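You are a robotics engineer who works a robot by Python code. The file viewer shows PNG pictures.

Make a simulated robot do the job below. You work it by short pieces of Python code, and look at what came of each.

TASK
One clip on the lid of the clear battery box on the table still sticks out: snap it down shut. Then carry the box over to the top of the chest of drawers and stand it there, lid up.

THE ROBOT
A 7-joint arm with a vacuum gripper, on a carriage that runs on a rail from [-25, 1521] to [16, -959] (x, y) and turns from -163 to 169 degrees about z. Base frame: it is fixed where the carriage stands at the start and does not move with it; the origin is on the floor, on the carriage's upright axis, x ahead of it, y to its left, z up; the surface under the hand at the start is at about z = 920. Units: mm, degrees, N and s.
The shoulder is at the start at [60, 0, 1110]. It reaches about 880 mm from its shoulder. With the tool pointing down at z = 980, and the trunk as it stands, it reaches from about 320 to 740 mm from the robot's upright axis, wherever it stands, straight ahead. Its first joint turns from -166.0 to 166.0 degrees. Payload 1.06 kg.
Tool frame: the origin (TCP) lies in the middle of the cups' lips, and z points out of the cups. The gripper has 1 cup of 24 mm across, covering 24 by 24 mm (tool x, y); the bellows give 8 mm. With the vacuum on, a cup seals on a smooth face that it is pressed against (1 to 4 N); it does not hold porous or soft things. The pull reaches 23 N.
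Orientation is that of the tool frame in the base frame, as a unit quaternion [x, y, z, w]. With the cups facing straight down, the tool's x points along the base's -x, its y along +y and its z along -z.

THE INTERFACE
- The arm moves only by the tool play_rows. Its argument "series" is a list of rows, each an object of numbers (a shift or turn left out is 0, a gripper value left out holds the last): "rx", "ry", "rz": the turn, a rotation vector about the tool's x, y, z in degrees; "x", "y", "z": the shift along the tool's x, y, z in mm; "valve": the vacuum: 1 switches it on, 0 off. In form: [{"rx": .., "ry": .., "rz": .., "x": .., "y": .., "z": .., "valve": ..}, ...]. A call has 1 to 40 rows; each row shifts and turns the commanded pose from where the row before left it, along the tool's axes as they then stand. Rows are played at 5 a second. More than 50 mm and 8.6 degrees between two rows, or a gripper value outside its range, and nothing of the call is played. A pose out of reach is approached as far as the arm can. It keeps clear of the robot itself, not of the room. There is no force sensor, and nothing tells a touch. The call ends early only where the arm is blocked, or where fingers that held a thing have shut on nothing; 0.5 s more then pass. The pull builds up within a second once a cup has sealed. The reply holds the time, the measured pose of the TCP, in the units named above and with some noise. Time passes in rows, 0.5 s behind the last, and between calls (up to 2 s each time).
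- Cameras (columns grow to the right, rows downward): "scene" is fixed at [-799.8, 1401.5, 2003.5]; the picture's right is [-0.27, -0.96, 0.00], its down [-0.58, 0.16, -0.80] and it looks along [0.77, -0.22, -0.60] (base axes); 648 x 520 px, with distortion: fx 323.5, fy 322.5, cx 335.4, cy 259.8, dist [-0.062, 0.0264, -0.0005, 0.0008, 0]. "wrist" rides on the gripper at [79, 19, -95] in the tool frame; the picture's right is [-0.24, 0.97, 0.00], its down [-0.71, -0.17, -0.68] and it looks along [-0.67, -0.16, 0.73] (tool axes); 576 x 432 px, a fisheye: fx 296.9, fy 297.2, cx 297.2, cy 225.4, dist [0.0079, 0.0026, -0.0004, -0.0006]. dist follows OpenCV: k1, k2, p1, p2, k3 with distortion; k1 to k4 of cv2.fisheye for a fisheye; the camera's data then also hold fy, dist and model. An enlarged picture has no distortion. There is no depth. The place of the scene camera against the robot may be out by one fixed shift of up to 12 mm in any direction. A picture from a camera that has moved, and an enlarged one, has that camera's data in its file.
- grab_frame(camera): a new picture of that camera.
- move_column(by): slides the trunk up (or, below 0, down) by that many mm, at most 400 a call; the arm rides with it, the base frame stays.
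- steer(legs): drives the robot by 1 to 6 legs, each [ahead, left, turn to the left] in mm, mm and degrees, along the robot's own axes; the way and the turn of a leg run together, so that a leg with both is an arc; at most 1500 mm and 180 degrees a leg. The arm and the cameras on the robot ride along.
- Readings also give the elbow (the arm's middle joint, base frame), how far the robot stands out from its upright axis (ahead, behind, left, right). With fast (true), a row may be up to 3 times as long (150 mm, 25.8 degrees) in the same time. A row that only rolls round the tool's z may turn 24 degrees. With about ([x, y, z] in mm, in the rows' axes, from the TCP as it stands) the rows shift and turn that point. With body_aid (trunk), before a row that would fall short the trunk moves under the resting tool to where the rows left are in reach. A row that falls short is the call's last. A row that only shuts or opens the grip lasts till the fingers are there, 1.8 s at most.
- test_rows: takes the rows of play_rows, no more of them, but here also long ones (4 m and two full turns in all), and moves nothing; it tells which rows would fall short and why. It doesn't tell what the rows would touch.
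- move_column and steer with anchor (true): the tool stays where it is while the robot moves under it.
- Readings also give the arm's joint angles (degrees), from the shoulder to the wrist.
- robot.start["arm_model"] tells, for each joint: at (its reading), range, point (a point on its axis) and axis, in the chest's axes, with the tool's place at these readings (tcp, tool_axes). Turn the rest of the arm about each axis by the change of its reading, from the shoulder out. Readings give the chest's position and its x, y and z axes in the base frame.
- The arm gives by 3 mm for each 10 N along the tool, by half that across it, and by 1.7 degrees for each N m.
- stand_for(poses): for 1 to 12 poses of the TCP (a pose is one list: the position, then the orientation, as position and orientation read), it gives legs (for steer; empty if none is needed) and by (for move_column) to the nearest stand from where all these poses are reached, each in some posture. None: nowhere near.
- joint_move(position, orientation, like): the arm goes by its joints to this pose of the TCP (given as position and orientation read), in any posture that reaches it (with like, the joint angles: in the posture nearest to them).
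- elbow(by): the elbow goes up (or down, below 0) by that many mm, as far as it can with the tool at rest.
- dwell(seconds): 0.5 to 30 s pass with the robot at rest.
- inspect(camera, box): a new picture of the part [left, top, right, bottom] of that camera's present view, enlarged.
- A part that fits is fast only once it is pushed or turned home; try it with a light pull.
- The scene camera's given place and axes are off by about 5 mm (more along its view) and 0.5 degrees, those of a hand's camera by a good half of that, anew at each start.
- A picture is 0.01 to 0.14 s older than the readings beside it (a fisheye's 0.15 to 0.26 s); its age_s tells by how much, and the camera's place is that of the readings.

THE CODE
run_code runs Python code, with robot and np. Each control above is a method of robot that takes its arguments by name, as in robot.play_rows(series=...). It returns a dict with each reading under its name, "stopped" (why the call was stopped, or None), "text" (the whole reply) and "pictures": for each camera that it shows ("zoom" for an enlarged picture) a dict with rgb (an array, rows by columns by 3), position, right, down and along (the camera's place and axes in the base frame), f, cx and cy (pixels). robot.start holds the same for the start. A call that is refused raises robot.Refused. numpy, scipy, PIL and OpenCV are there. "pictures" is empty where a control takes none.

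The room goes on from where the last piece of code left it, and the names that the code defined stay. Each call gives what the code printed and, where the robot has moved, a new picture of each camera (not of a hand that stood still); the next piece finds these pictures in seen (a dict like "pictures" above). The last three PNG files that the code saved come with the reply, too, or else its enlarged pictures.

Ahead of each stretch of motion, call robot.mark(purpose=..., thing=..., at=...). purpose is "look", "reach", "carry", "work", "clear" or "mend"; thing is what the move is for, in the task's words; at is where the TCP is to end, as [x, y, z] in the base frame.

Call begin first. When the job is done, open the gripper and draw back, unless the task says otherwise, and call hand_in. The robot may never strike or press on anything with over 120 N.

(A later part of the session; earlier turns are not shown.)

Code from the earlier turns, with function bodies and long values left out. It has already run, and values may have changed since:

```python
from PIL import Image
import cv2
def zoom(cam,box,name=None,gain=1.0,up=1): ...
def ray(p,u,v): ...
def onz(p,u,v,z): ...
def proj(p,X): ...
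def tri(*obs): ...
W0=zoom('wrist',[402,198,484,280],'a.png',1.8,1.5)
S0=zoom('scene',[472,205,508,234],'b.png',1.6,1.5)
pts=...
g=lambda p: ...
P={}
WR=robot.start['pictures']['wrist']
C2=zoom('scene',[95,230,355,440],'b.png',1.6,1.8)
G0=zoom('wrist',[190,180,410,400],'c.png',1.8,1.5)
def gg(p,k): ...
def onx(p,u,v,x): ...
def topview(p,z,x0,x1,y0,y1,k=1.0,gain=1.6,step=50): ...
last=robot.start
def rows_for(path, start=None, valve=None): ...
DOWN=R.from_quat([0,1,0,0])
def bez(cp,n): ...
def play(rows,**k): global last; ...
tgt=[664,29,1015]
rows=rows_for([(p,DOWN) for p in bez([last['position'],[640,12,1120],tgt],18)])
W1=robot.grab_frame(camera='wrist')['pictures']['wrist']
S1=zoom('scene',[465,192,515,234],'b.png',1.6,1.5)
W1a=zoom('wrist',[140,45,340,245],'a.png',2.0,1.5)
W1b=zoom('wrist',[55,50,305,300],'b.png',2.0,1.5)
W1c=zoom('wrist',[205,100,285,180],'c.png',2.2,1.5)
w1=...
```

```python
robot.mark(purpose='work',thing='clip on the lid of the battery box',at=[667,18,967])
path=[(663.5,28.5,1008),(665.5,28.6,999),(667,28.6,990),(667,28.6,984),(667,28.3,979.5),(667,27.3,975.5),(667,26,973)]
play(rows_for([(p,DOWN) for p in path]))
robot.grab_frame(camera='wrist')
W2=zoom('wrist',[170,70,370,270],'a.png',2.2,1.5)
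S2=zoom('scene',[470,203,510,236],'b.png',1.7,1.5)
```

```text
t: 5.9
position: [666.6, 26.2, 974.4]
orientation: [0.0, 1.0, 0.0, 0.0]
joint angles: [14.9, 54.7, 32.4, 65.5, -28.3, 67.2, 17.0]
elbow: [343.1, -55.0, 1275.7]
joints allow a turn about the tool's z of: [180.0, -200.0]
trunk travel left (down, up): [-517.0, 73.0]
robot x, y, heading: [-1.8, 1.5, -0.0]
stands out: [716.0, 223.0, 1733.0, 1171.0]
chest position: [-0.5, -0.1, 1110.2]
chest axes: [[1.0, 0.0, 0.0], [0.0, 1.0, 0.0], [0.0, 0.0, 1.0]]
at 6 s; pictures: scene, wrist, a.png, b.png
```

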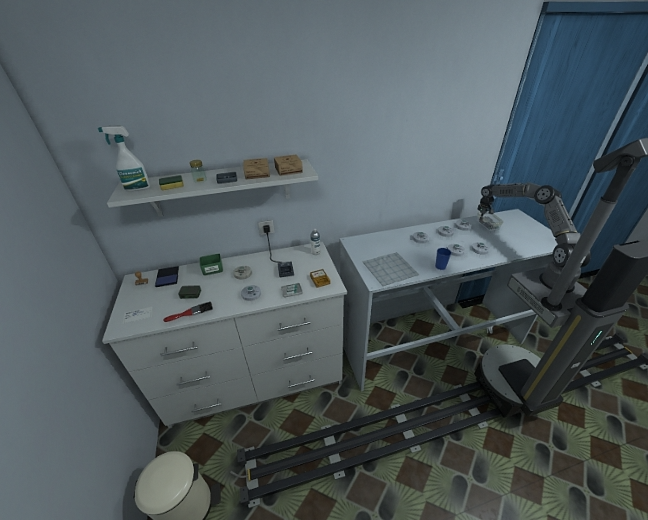

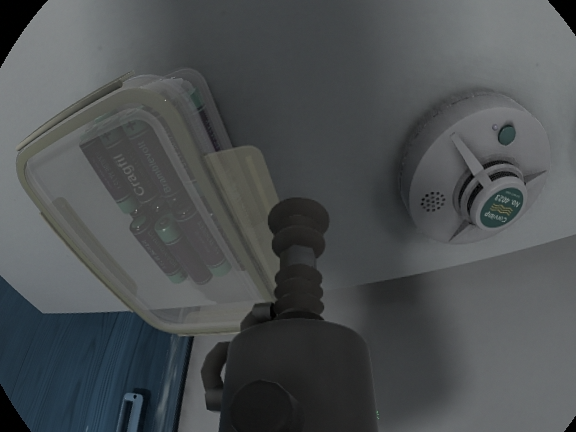

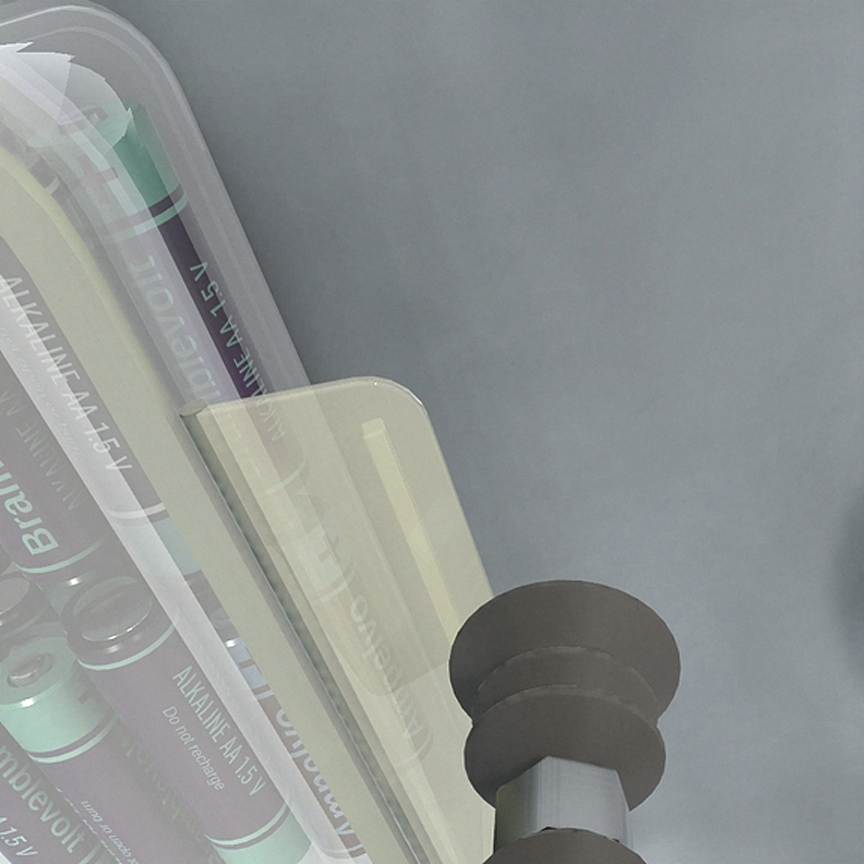

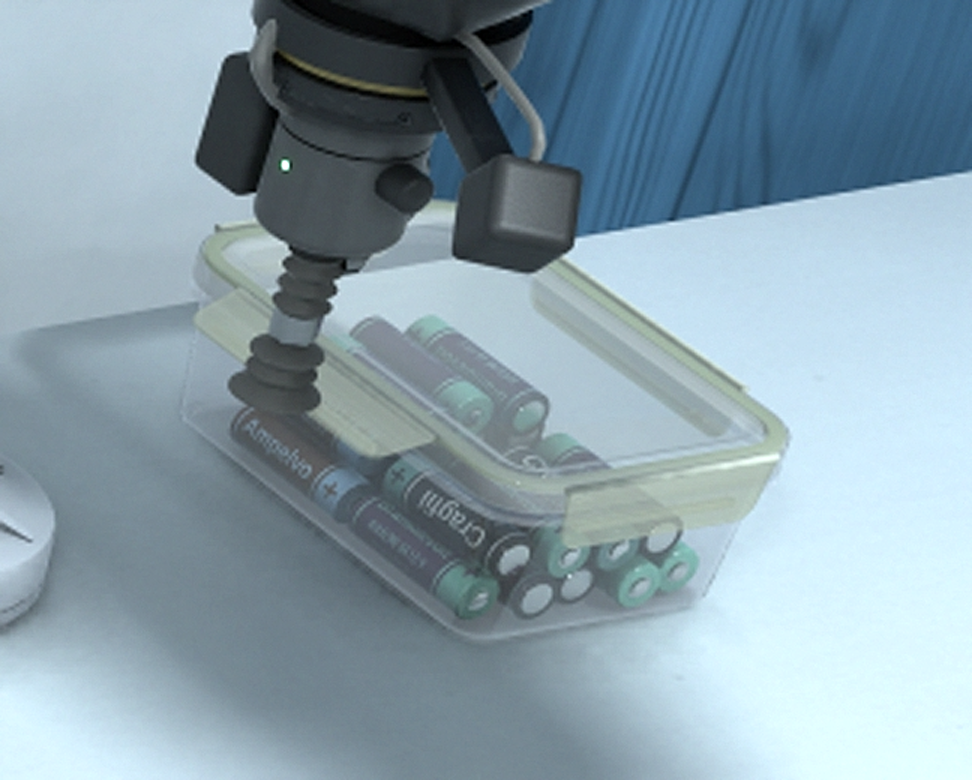

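```python
print(W2['position'])
print('hinge',tri((W2,*g((193,409))),(W1c,*g((250,253)))),tri((W2,*g((193,409))),(W0,*g((657,342)))))
print('rib',tri((W2,*g((373,424))),(W1c,*g((584,305)))),tri((W2,*g((373,424))),(W0,*g((706,342)))))
print('tcp proj',proj(W2,last['position'])*1.5,proj(S2,last['position'])*1.5)
print('cup S1',onx(S1,*g((344,416)),662),'cup S2',onx(S2,*g((275,391)),666.6))
W2b=zoom('wrist',[10,60,290,340],'a.png',2.0,1.5)
W2c=zoom('wrist',[380,80,560,260],'b.png',2.0,1.5)
S2b=zoom('scene',[472,205,508,234])
a=np.hstack([S0['rgb'][160:360,100:340],S2b['rgb'][160:360,100:340]]);Image.fromarray(cv2.resize(np.clip(a*1.8,0,255).astype(np.uint8),None,fx=2.5,fy=2.5,interpolation=cv2.INTER_CUBIC)).save('c.png')
```

```text
[ 586.7   46.6 1067.8]
hinge (array([624.9,   5.5, 984. ]), [0.3, 0.3]) (array([624.6,   6.1, 984.6]), [0.2, 0.2])
rib (array([632.9,  17.8, 978.1]), [0.3, 0.3]) (array([631.8,  18.8, 980.3]), [0.1, 0.1])
tcp proj [548.9 650. ] [262.1 403.3]
cup S1 [ 662.    26.6 1018.6] cup S2 [666.6  23.3 978.1]
at 6 s; pictures: a.png, b.png, c.png
```

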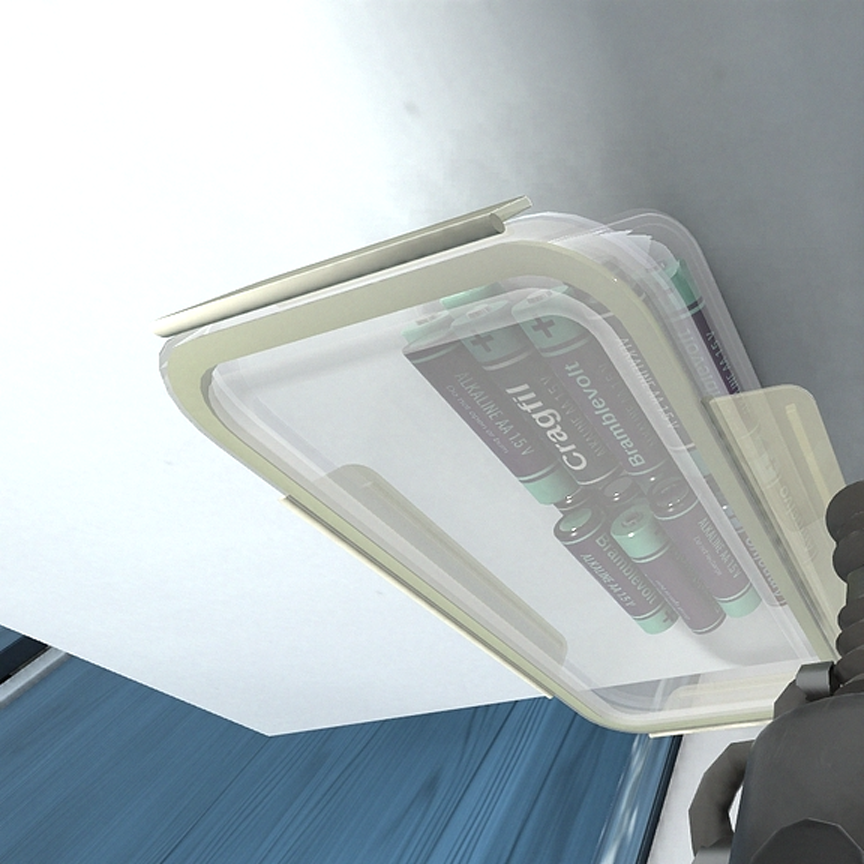

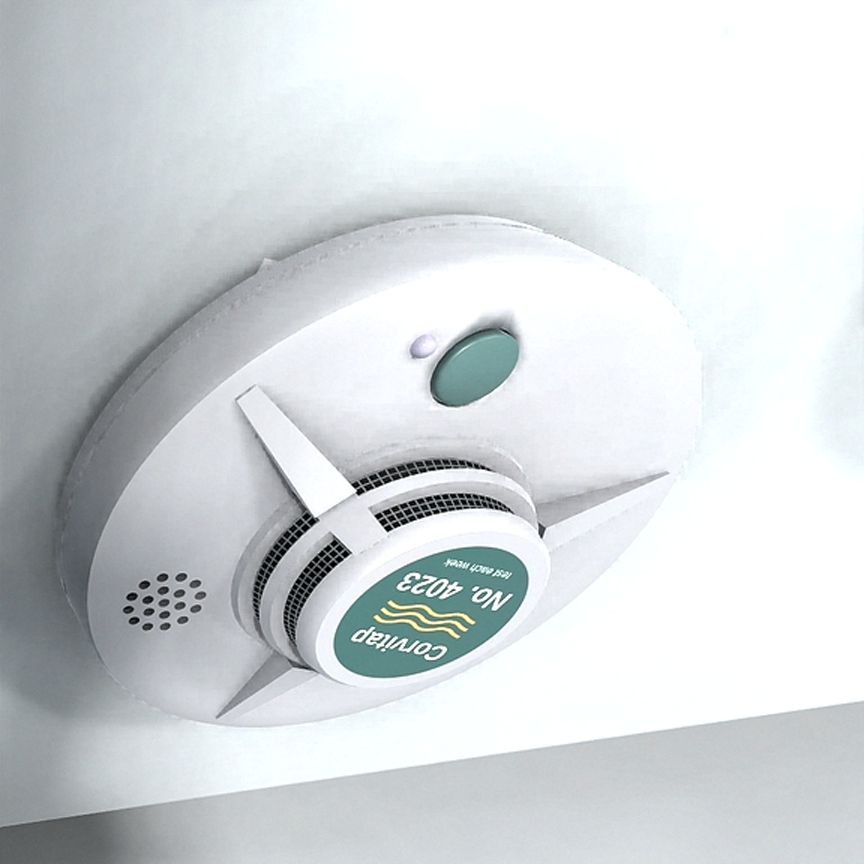

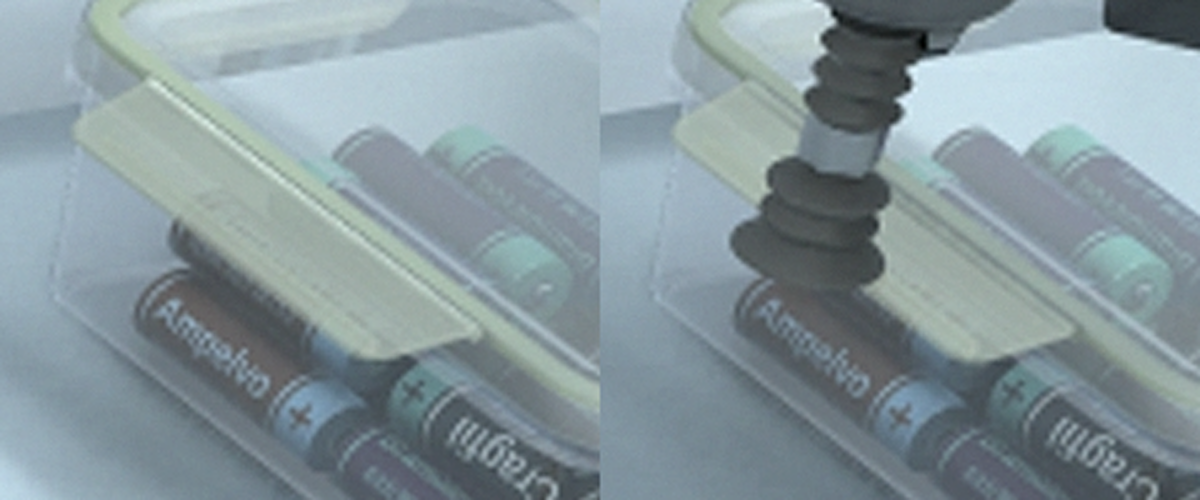

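```python
from scipy.optimize import least_squares
Wc=zoom('wrist',[258,188,338,268],'a.png',2.2,1.5)
im=Wc['rgb'].astype(float)
# edge points of the lip in the start picture (bright ground) and now
def lip_edges(p,c,r0,r1,angs,ch):
    from scipy.ndimage import map_coordinates,gaussian_filter
    I=gaussian_filter(ch(p['rgb'].astype(float)),1);out=[]
    for a in np.radians(angs):
        rr=np.arange(r0,r1,.25);u=c[0]+rr*np.cos(a);v=c[1]-rr*np.sin(a)*.74
        pr=map_coordinates(I,[v,u],order=1);i=np.argmax(np.abs(np.gradient(pr)));out.append((u[i],v[i]))
    return out
E=lip_edges(W2,g((565,665)),62,95,np.arange(-20,201,10),lambda I:I.mean(2))
def fit(p,E,rad):
    def f(c): return [np.linalg.norm(onz(p,u,v,c[2])[:2]-c[:2])-rad for u,v in E]
    r=least_squares(f,np.array(last['position']));return r.x,np.abs(r.fun).max()
for rad in (12,12.5,13):
    c,e=fit(W2,E,rad);print(rad,c,e,'cam rel',W2['position']-c)
```

```text
12 [662.2  28.9 983.3] 0.08920814202380889 cam rel [-75.5  17.7  84.5]
12.5 [665.4  28.2 979.8] 0.0929251470153254 cam rel [-78.7  18.4  88. ]
13 [668.5  27.5 976.3] 0.0966421527436303 cam rel [-81.8  19.1  91.5]
at 6 s; pictures: a.png
```

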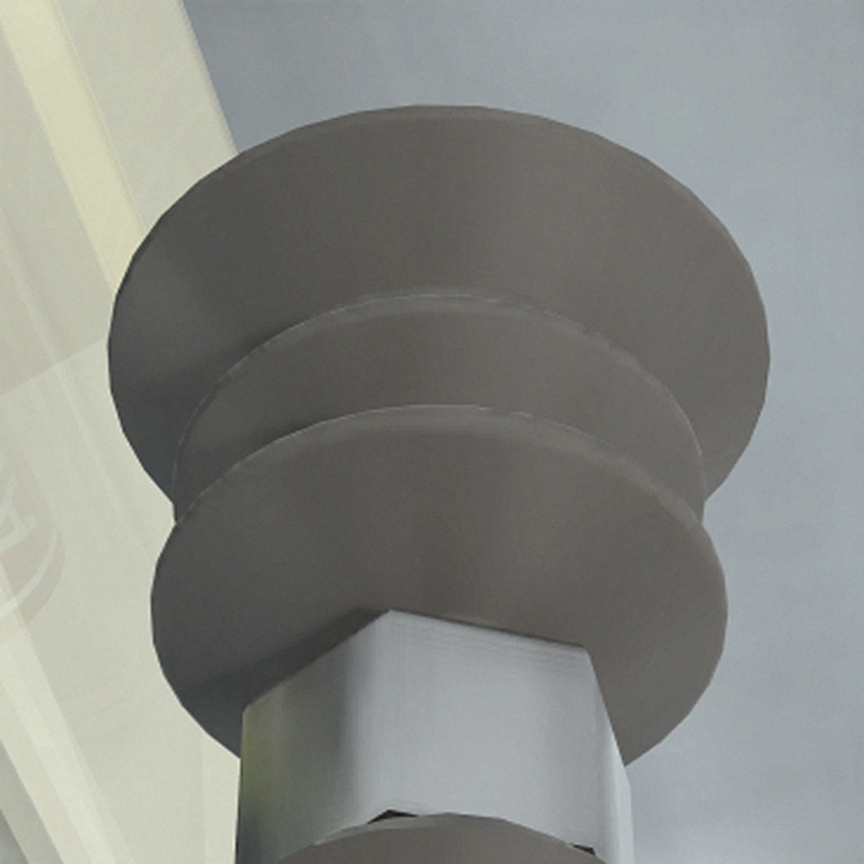

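```python
OFF=np.array([4.5,-2.5,-8.5])
robot.mark(purpose='work',thing='clip on the lid of the battery box',at=[667,16.5,959])
cur=np.array([666.6,26.2,974.2])
path=[(666.6,26.3,971.4),(666.6,25.8,967.5),(666.6,23.9,963.8)]
play(rows_for([(p,DOWN) for p in path],start=(cur,DOWN)));cur=np.array(path[-1])
robot.grab_frame(camera='wrist')
W3=zoom('wrist',[170,70,370,270],'a.png',2.2,1.5)
S3=zoom('scene',[470,203,510,236],'b.png',1.7,1.5)
```

```text
t: 7.0
position: [668.3, 23.7, 964.3]
orientation: [0.0, 1.0, 0.0, 0.0]
joint angles: [14.9, 55.4, 32.0, 65.7, -28.5, 66.2, 16.9]
elbow: [345.6, -53.7, 1273.7]
joints allow a turn about the tool's z of: [190.0, -200.0]
trunk travel left (down, up): [-517.0, 73.0]
robot x, y, heading: [-1.8, 1.5, -0.0]
stands out: [717.0, 223.0, 1733.0, 1171.0]
chest position: [-0.5, -0.1, 1110.2]
chest axes: [[1.0, 0.0, 0.0], [0.0, 1.0, 0.0], [0.0, 0.0, 1.0]]
at 7 s; pictures: scene, wrist, a.png, b.png
```

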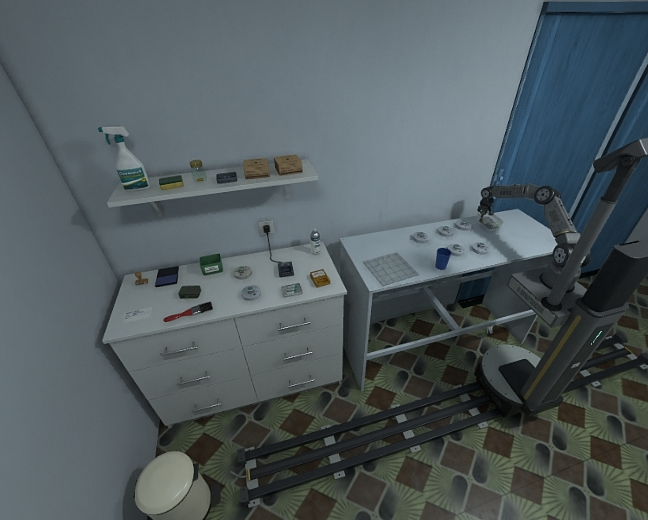

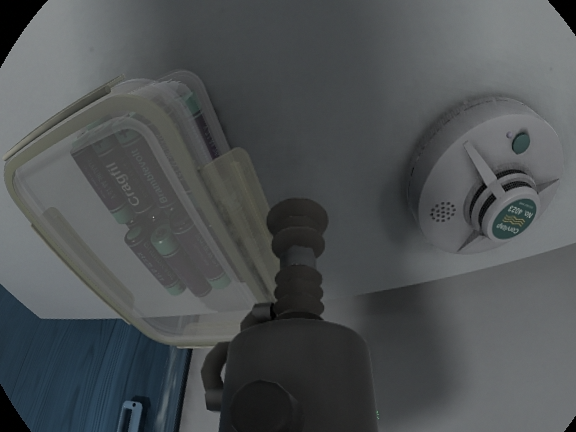

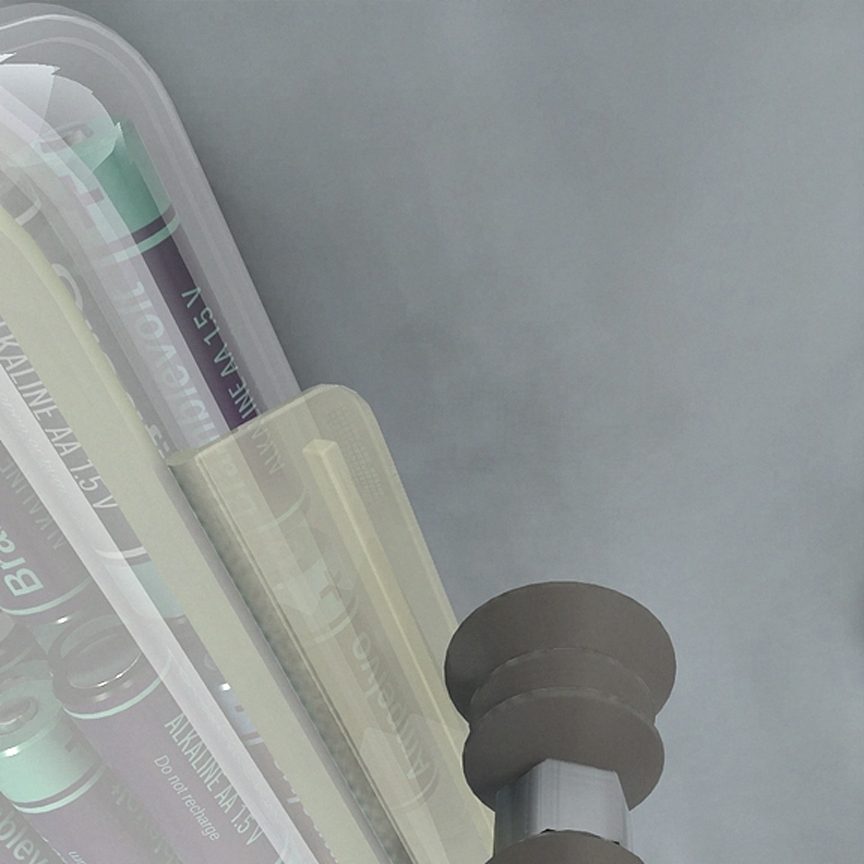

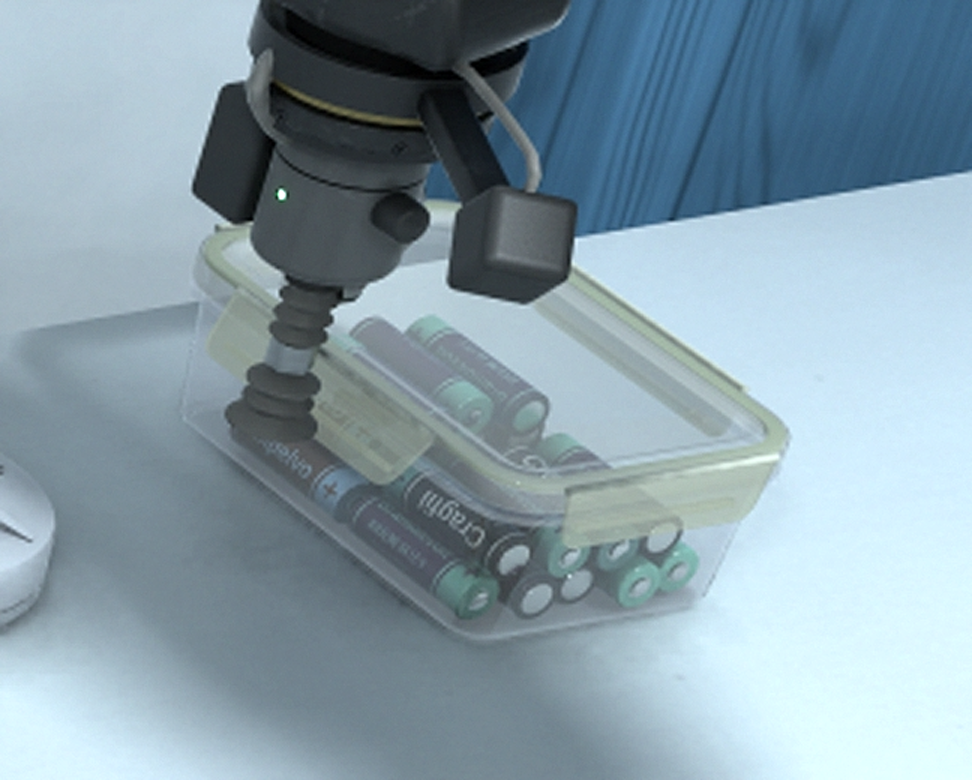

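```python
h=onz(W3,*g((178,460)),984.3);print('hinge',h)
def flap(p,h,uv):
    # edge line: parallel to x, at radius L from the hinge
    o,d=ray(p,*uv);out=[]
    for L in (18.5,19.5):
        f=lambda t:np.linalg.norm((o+d*t-h)[1:])-L
        ts=np.arange(40,200,.05);v=np.array([f(t) for t in ts]);i=np.where(np.diff(np.sign(v)))[0]
        out.append([round(float(np.degrees(np.arctan2(-(o+d*ts[j]-h)[2],(o+d*ts[j]-h)[1]))),1) for j in i])
    return out
print(flap(W3,h,g((420,530))))
e=onx(W3,*g((310,390)),h[0]);print('end',e-h)
E=lip_edges(W3,g((560,667)),62,95,np.arange(-20,201,10),lambda I:I.mean(2));c,_=fit(W3,E,12);print(c,_,'rim rel hinge',c-[0,12,0]-h)
```

```text
hinge [624.9   5.  984.3]
[[-17.8, 52.7], [-21.7, 56.6]]
end [ 0.   9.6 -6.7]
[663.1  25.8 973.3] 0.1400307664040259 rim rel hinge [ 38.2   8.7 -11. ]
at 7 s; pictures: none, as the robot has not moved
```

```python
path=[cur+[0,-1.8,-2.6],cur+[0,-3.8,-4.1],cur+[0,-6,-5.1],cur+[0,-8,-5.6]]
play(rows_for([(p,DOWN) for p in path],start=(cur,DOWN)));cur=np.array(path[-1])
robot.grab_frame(camera='wrist')
W4=zoom('wrist',[170,70,370,270],'a.png',2.2,1.5)
S4=zoom('scene',[470,203,510,236],'b.png',1.7,1.5)
```

```text
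t: 8.1
position: [668.5, 16.2, 957.3]
orientation: [0.0, 1.0, 0.0, 0.0]
joint angles: [15.5, 55.9, 31.7, 65.8, -28.6, 65.7, 16.3]
elbow: [346.3, -60.5, 1268.8]
joints allow a turn about the tool's z of: [190.0, -200.0]
trunk travel left (down, up): [-517.0, 73.0]
robot x, y, heading: [-1.8, 1.5, -0.0]
stands out: [717.0, 223.0, 1733.0, 1171.0]
chest position: [-0.6, -0.1, 1110.2]
chest axes: [[1.0, 0.0, 0.0001], [0.0, 1.0, 0.0], [-0.0001, 0.0, 1.0]]
at 8 s; pictures: scene, wrist, a.png, b.png
```

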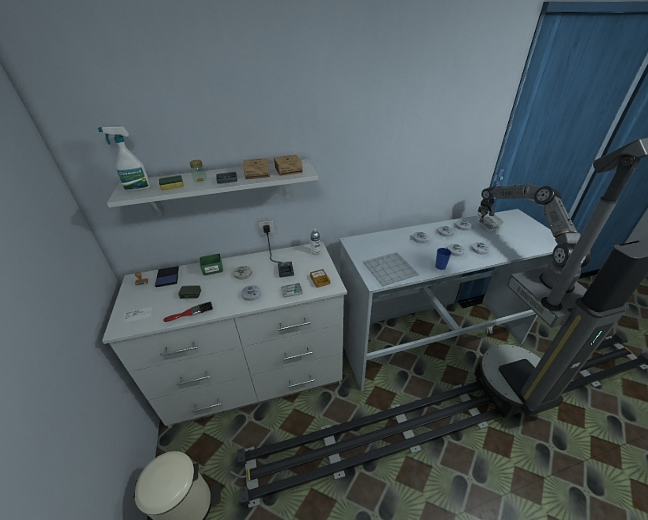

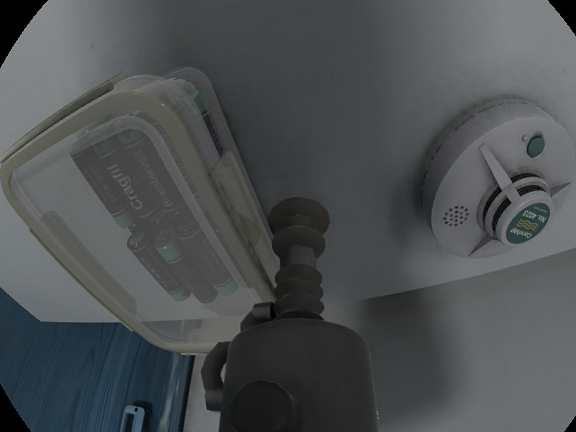

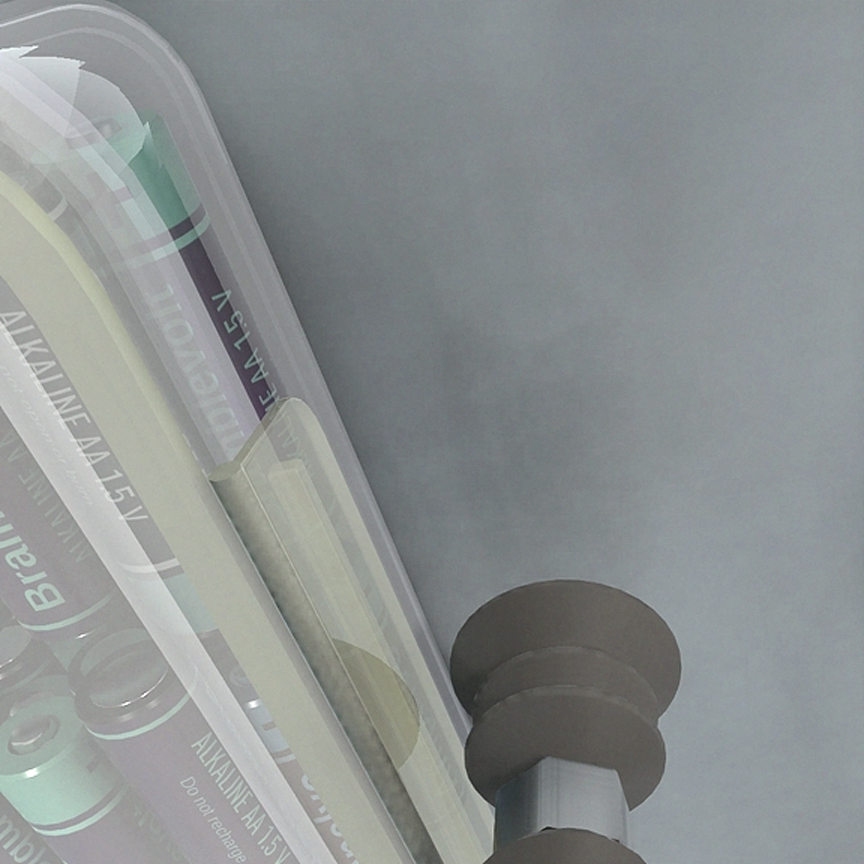

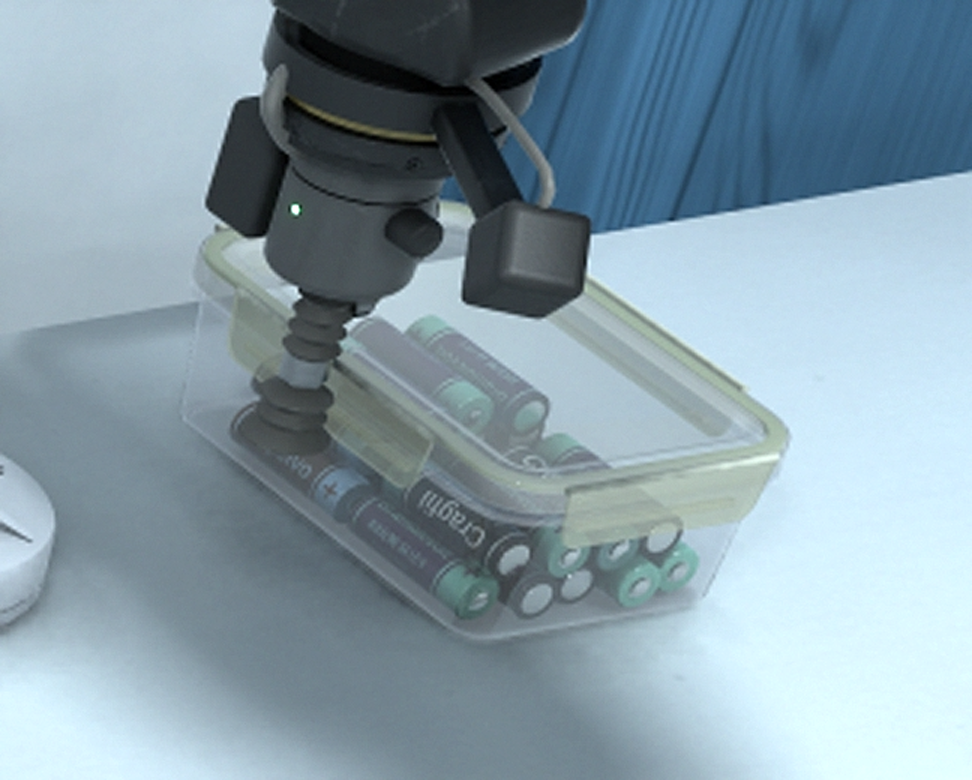

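```python
h=onz(W4,*g((224,472)),984.3);print('hinge',h,flap(W4,h,g((378,560))))
e=onx(W4,*g((272,412)),h[0]);print('end',e-h)
E=lip_edges(W4,g((565,665)),62,95,np.arange(-20,170,10),lambda I:I.mean(2));c,_=fit(W4,E,12);print(c,_,'rim rel hinge',c-[0,12,0]-h,'off',np.array(last['position'])-c)
# batteries
print('front ends',tri((W0,*g((166,207))),(S0,*g((678,570)))))
print('upper rear cell near end',tri((W0,*g((333,437))),(W1b,*g((577,528)))),'far end',tri((W0,*g((312,590))),(W1b,*g((652,665)))))
print('lower rear far end (z 937)',onz(S0,*g((243,425)),937),'front',onz(S0,*g((480,598)),937))
W4b=zoom('wrist',[20,80,270,330],'a.png',2.2,1.5)
```

```text
hinge [623.4   4.8 984.3] [[-46.1, 86.9], [-47.4, 88.2]]
end [ 0.   2.1 -7.5]
[663.3  19.9 966.5] 0.1274477872806834 rim rel hinge [ 39.9   3.1 -17.8] off [ 5.2 -3.7 -9.2]
front ends (array([605.6, -77.9, 939. ]), [1.2, 1.2])
upper rear cell near end (array([665.8, -44.1, 960.6]), [0.9, 0.9]) far end (array([716.2, -45.2, 963.9]), [1.3, 1.3])
lower rear far end (z 937) [710.7 -10.6 937. ] front [608.6 -15.4 937. ]
at 8 s; pictures: a.png
```

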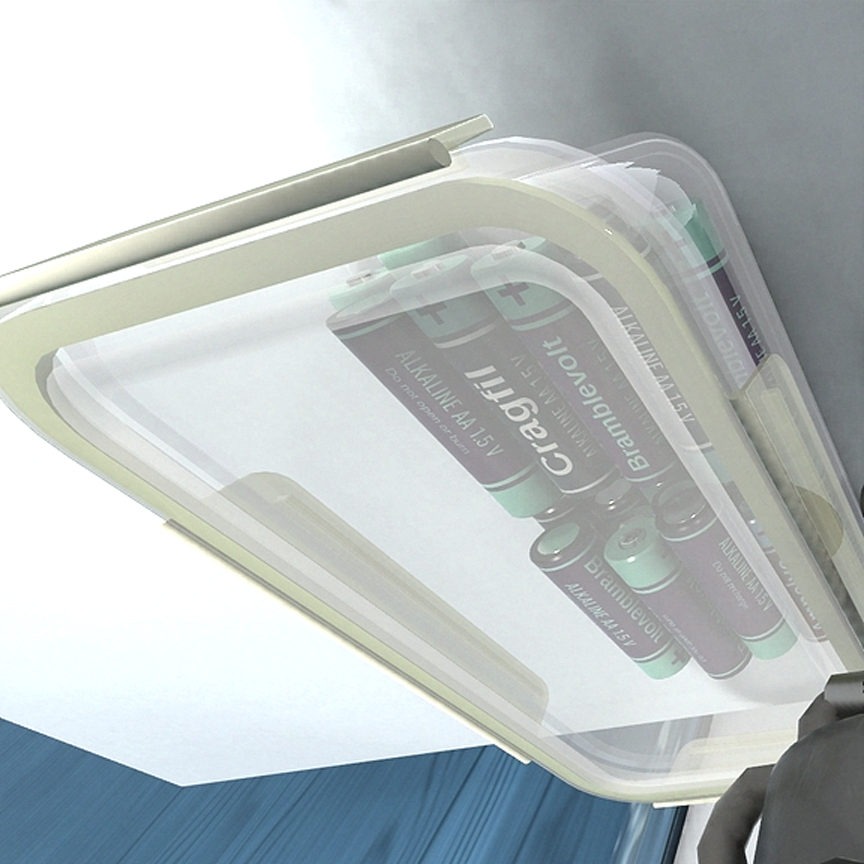

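```python
G=np.array([667,-48,973.5])
robot.mark(purpose='reach',thing='clear battery box',at=G.tolist())
cur=np.array([668.2,16.1,957.8])
path=bez([cur,[668,26,1015],[667,-48,1022],[667,-48,982]],9)
print(np.array(path))
path+= [np.array([667,-48,977]),G]
rows=rows_for([(p,DOWN) for p in path],start=(cur,DOWN))
rows[-2]['valve']=1
play(rows);cur=G.copy()
robot.grab_frame(camera='wrist')
W5=zoom('wrist',[170,70,370,270],'a.png',2.2,1.5)
S5=zoom('scene',[470,203,510,236],'b.png',1.7,1.5)
```

```text
[[ 668.2   16.6  961.2]
 [ 668.1   16.9  971. ]
 [ 668.    13.5  985.5]
 [ 667.8    2.1  999.8]
 [ 667.5  -15.9 1007. ]
 [ 667.2  -33.9 1004.6]
 [ 667.   -44.9  994.7]
 [ 667.   -47.8  985.4]
 [ 667.   -48.   982. ]]
t: 10.4
position: [666.3, -50.2, 976.2]
orientation: [0.0, 1.0, 0.0, 0.001]
joint angles: [21.1, 54.4, 30.9, 65.1, -26.9, 67.2, 9.2]
elbow: [334.2, -83.9, 1277.5]
joints allow a turn about the tool's z of: [190.0, -190.0]
trunk travel left (down, up): [-517.0, 73.0]
robot x, y, heading: [-1.8, 1.5, -0.0]
stands out: [711.0, 223.0, 1733.0, 1171.0]
chest position: [-1.0, -0.1, 1110.4]
chest axes: [[1.0, 0.0, 0.0005], [0.0, 1.0, 0.0], [-0.0005, 0.0, 1.0]]
at 10 s; pictures: scene, wrist, a.png, b.png
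```

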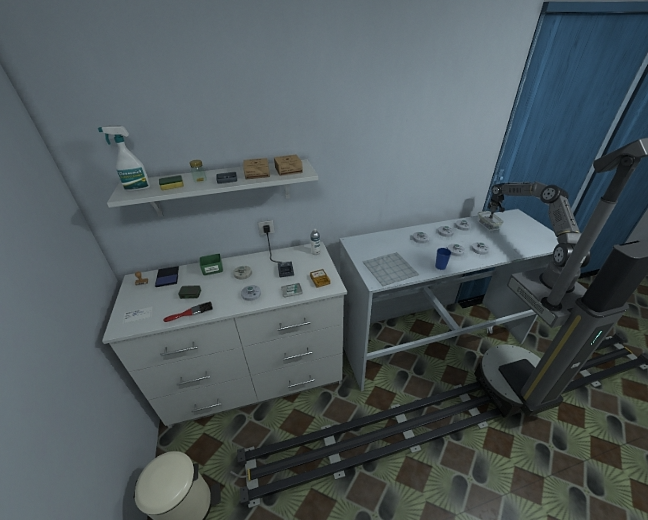

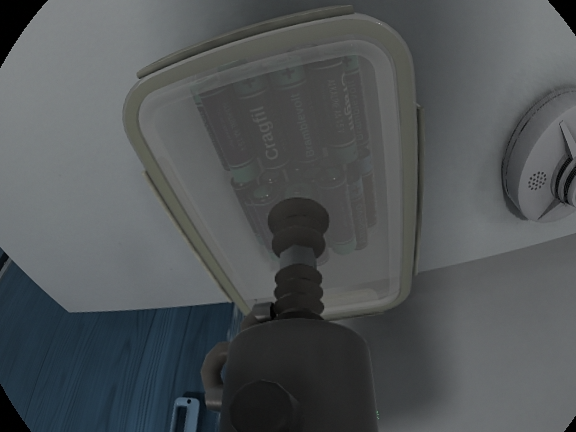

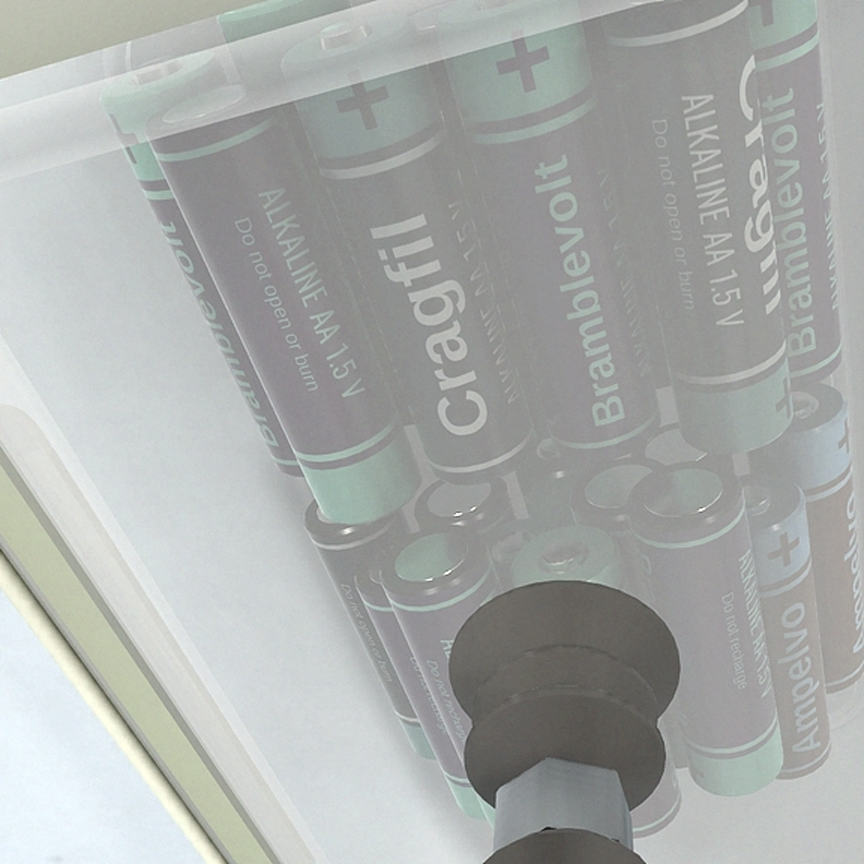

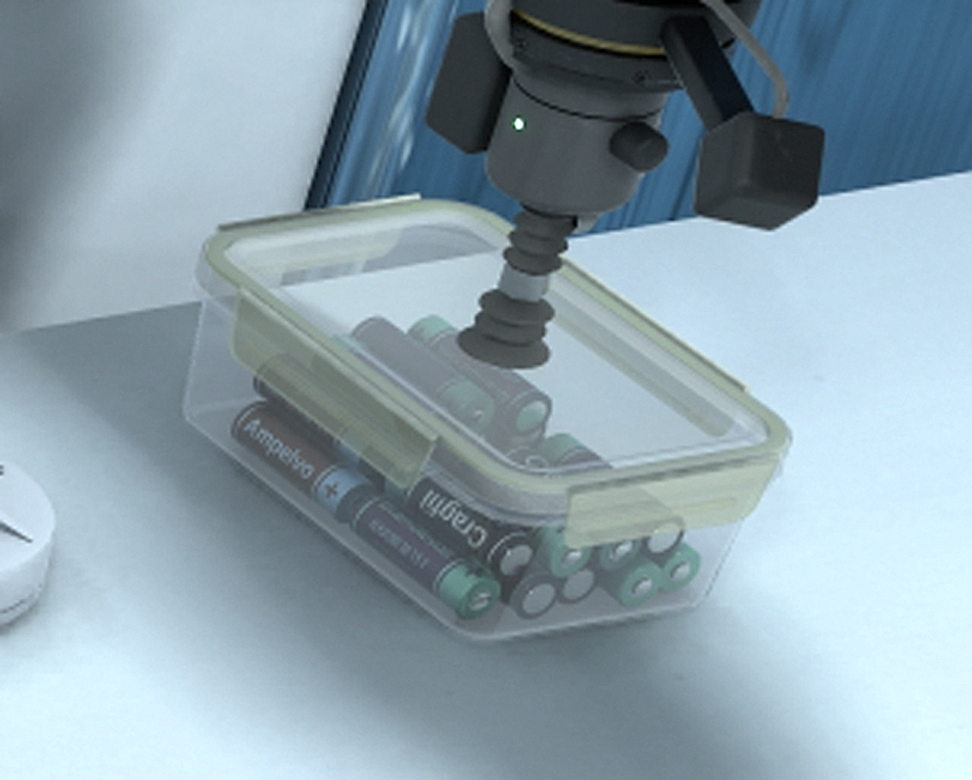

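```python
print('can',onz(C2,*gg((991,97),1.8),880))
CAR=np.array([560,120,1090.])
robot.mark(purpose='carry',thing='clear battery box',at=[565,1645,940])
path=[cur+[0,0,3],cur+[0,0,9],cur+[-1,0,19],cur+[-3,1,30],cur+[-5,2,38]]
play(rows_for([(p,DOWN) for p in path],start=(cur,DOWN)));cur=path[-1]
S6=zoom('scene',[465,195,515,236],'b.png',1.7,1.5)
```

```text
can [ 740.5 1089.9  880. ]
t: 11.8
position: [663.0, -46.8, 1010.9]
orientation: [0.0, 1.0, 0.0, -0.001]
joint angles: [21.3, 50.9, 31.4, 64.9, -25.4, 70.6, 8.7]
elbow: [324.7, -85.4, 1293.7]
joints allow a turn about the tool's z of: [180.0, -190.0]
trunk travel left (down, up): [-517.0, 73.0]
robot x, y, heading: [-1.8, 1.5, -0.0]
stands out: [706.0, 223.0, 1733.0, 1171.0]
chest position: [-0.3, -0.1, 1110.2]
chest axes: [[1.0, 0.0, -0.0002], [0.0, 1.0, 0.0], [0.0002, 0.0, 1.0]]
at 12 s; pictures: scene, wrist, b.png
```

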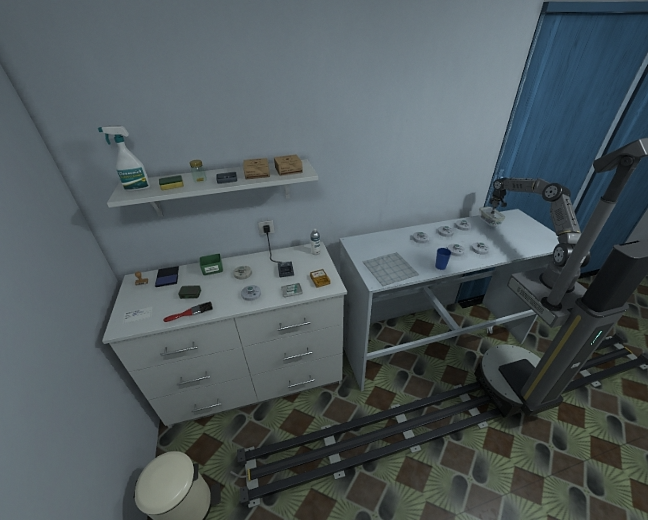

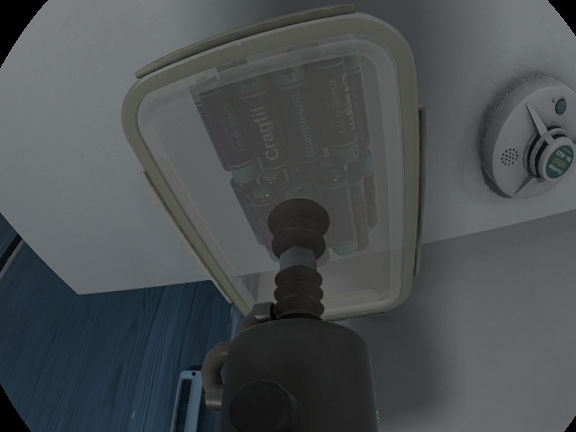

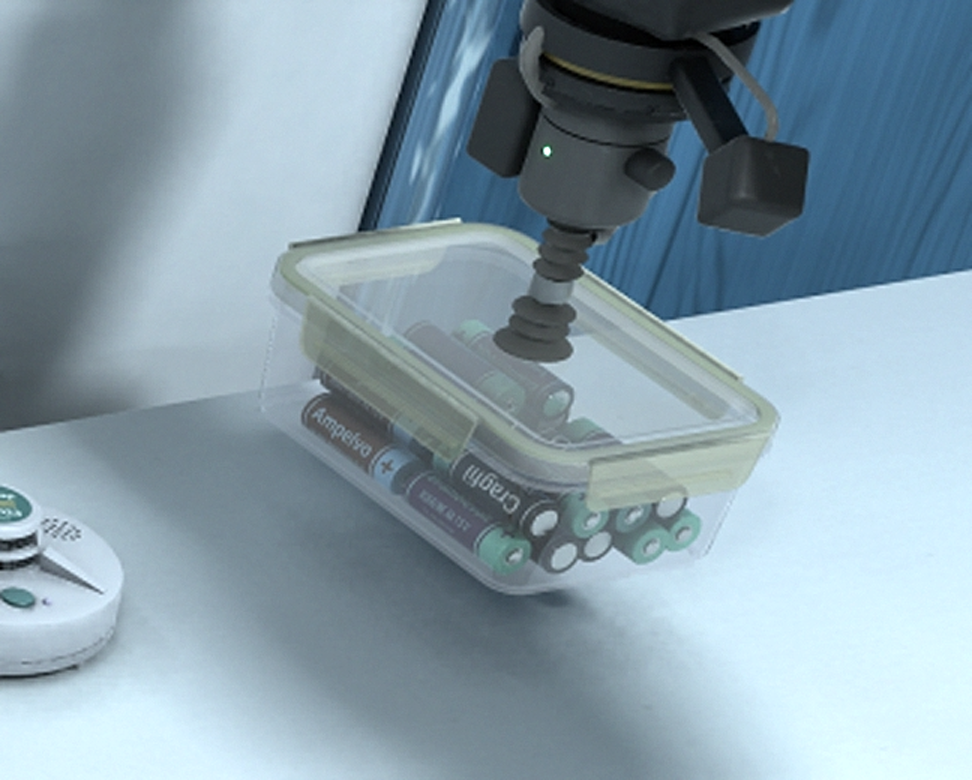

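```python
CAR=np.array([570,145,1080.])
path=bez([cur,[650,-35,1075],CAR],12)
play(rows_for([(p,DOWN) for p in path],start=(cur,DOWN)));cur=path[-1]
assert last['stopped'] is None
last=robot.steer(legs=[[-24.7,1495,0]]);print(last['text'])
```

```text
t: 14.6
position: [571.5, 145.7, 1081.3]
orientation: [0.0, 1.0, 0.0, -0.001]
joint angles: [10.5, 34.5, 38.5, 83.3, -22.0, 69.9, 30.7]
elbow: [271.4, -18.6, 1369.3]
joints allow a turn about the tool's z of: [160.0, -230.0]
trunk travel left (down, up): [-517.0, 73.0]
robot x, y, heading: [-1.8, 1.5, -0.0]
stands out: [623.0, 223.0, 1733.0, 1171.0]
chest position: [-0.2, -0.0, 1109.8]
chest axes: [[1.0, 0.0, -0.0003], [0.0, 1.0, -0.0001], [0.0003, 0.0001, 1.0]]
t: 22.0
position: [543.9, 1638.2, 1081.2]
orientation: [-0.004, 1.0, 0.001, 0.0]
joint angles: [10.6, 34.5, 38.5, 83.3, -22.0, 69.9, 30.6]
elbow: [249.3, 1475.8, 1365.9]
trunk travel left (down, up): [-517.0, 73.0]
robot x, y, heading: [-23.2, 1487.2, 0.7]
stands out: [623.0, 223.0, 243.0, 2659.0]
chest position: [-23.5, 1488.1, 1110.3]
chest axes: [[1.0, 0.0094, -0.0003], [-0.0094, 1.0, 0.0001], [0.0003, -0.0001, 1.0]]
at 22 s; pictures: scene, wrist
```

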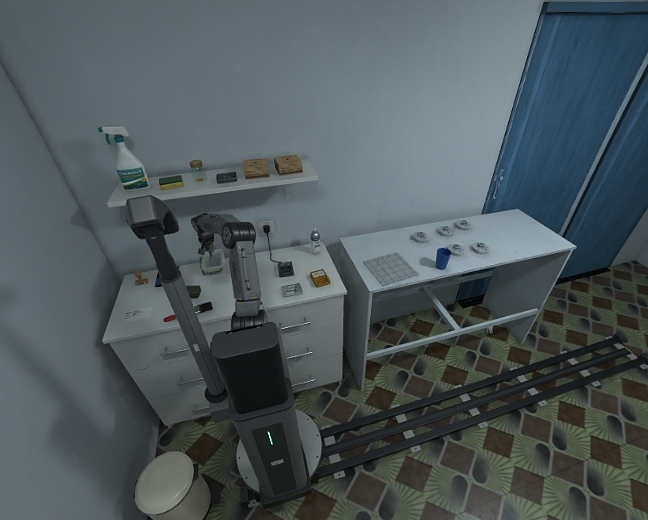

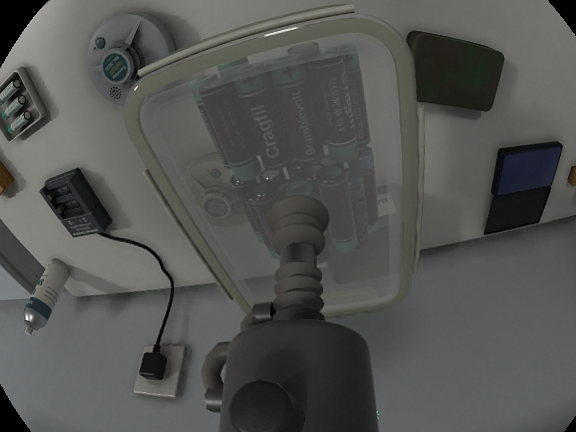

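```python
W7=robot.grab_frame(camera='wrist')['pictures']['wrist']
def fix(p):
    q=dict(p);q['position']=p['position']+np.array([4.8,-3,-8.8]);return q
W7f=fix(W7)
Image.fromarray(topview(W7f,880,330,850,1280,1950,1.5,gain=1.8)).save('a.png')
W7a=fix(zoom('wrist',[400,15,576,245],'b.png',1.8,1.5))
W7b=fix(zoom('wrist',[20,5,200,250],'c.png',1.8,1.5))
```

```text
at 22 s; pictures: a.png, b.png, c.png
```

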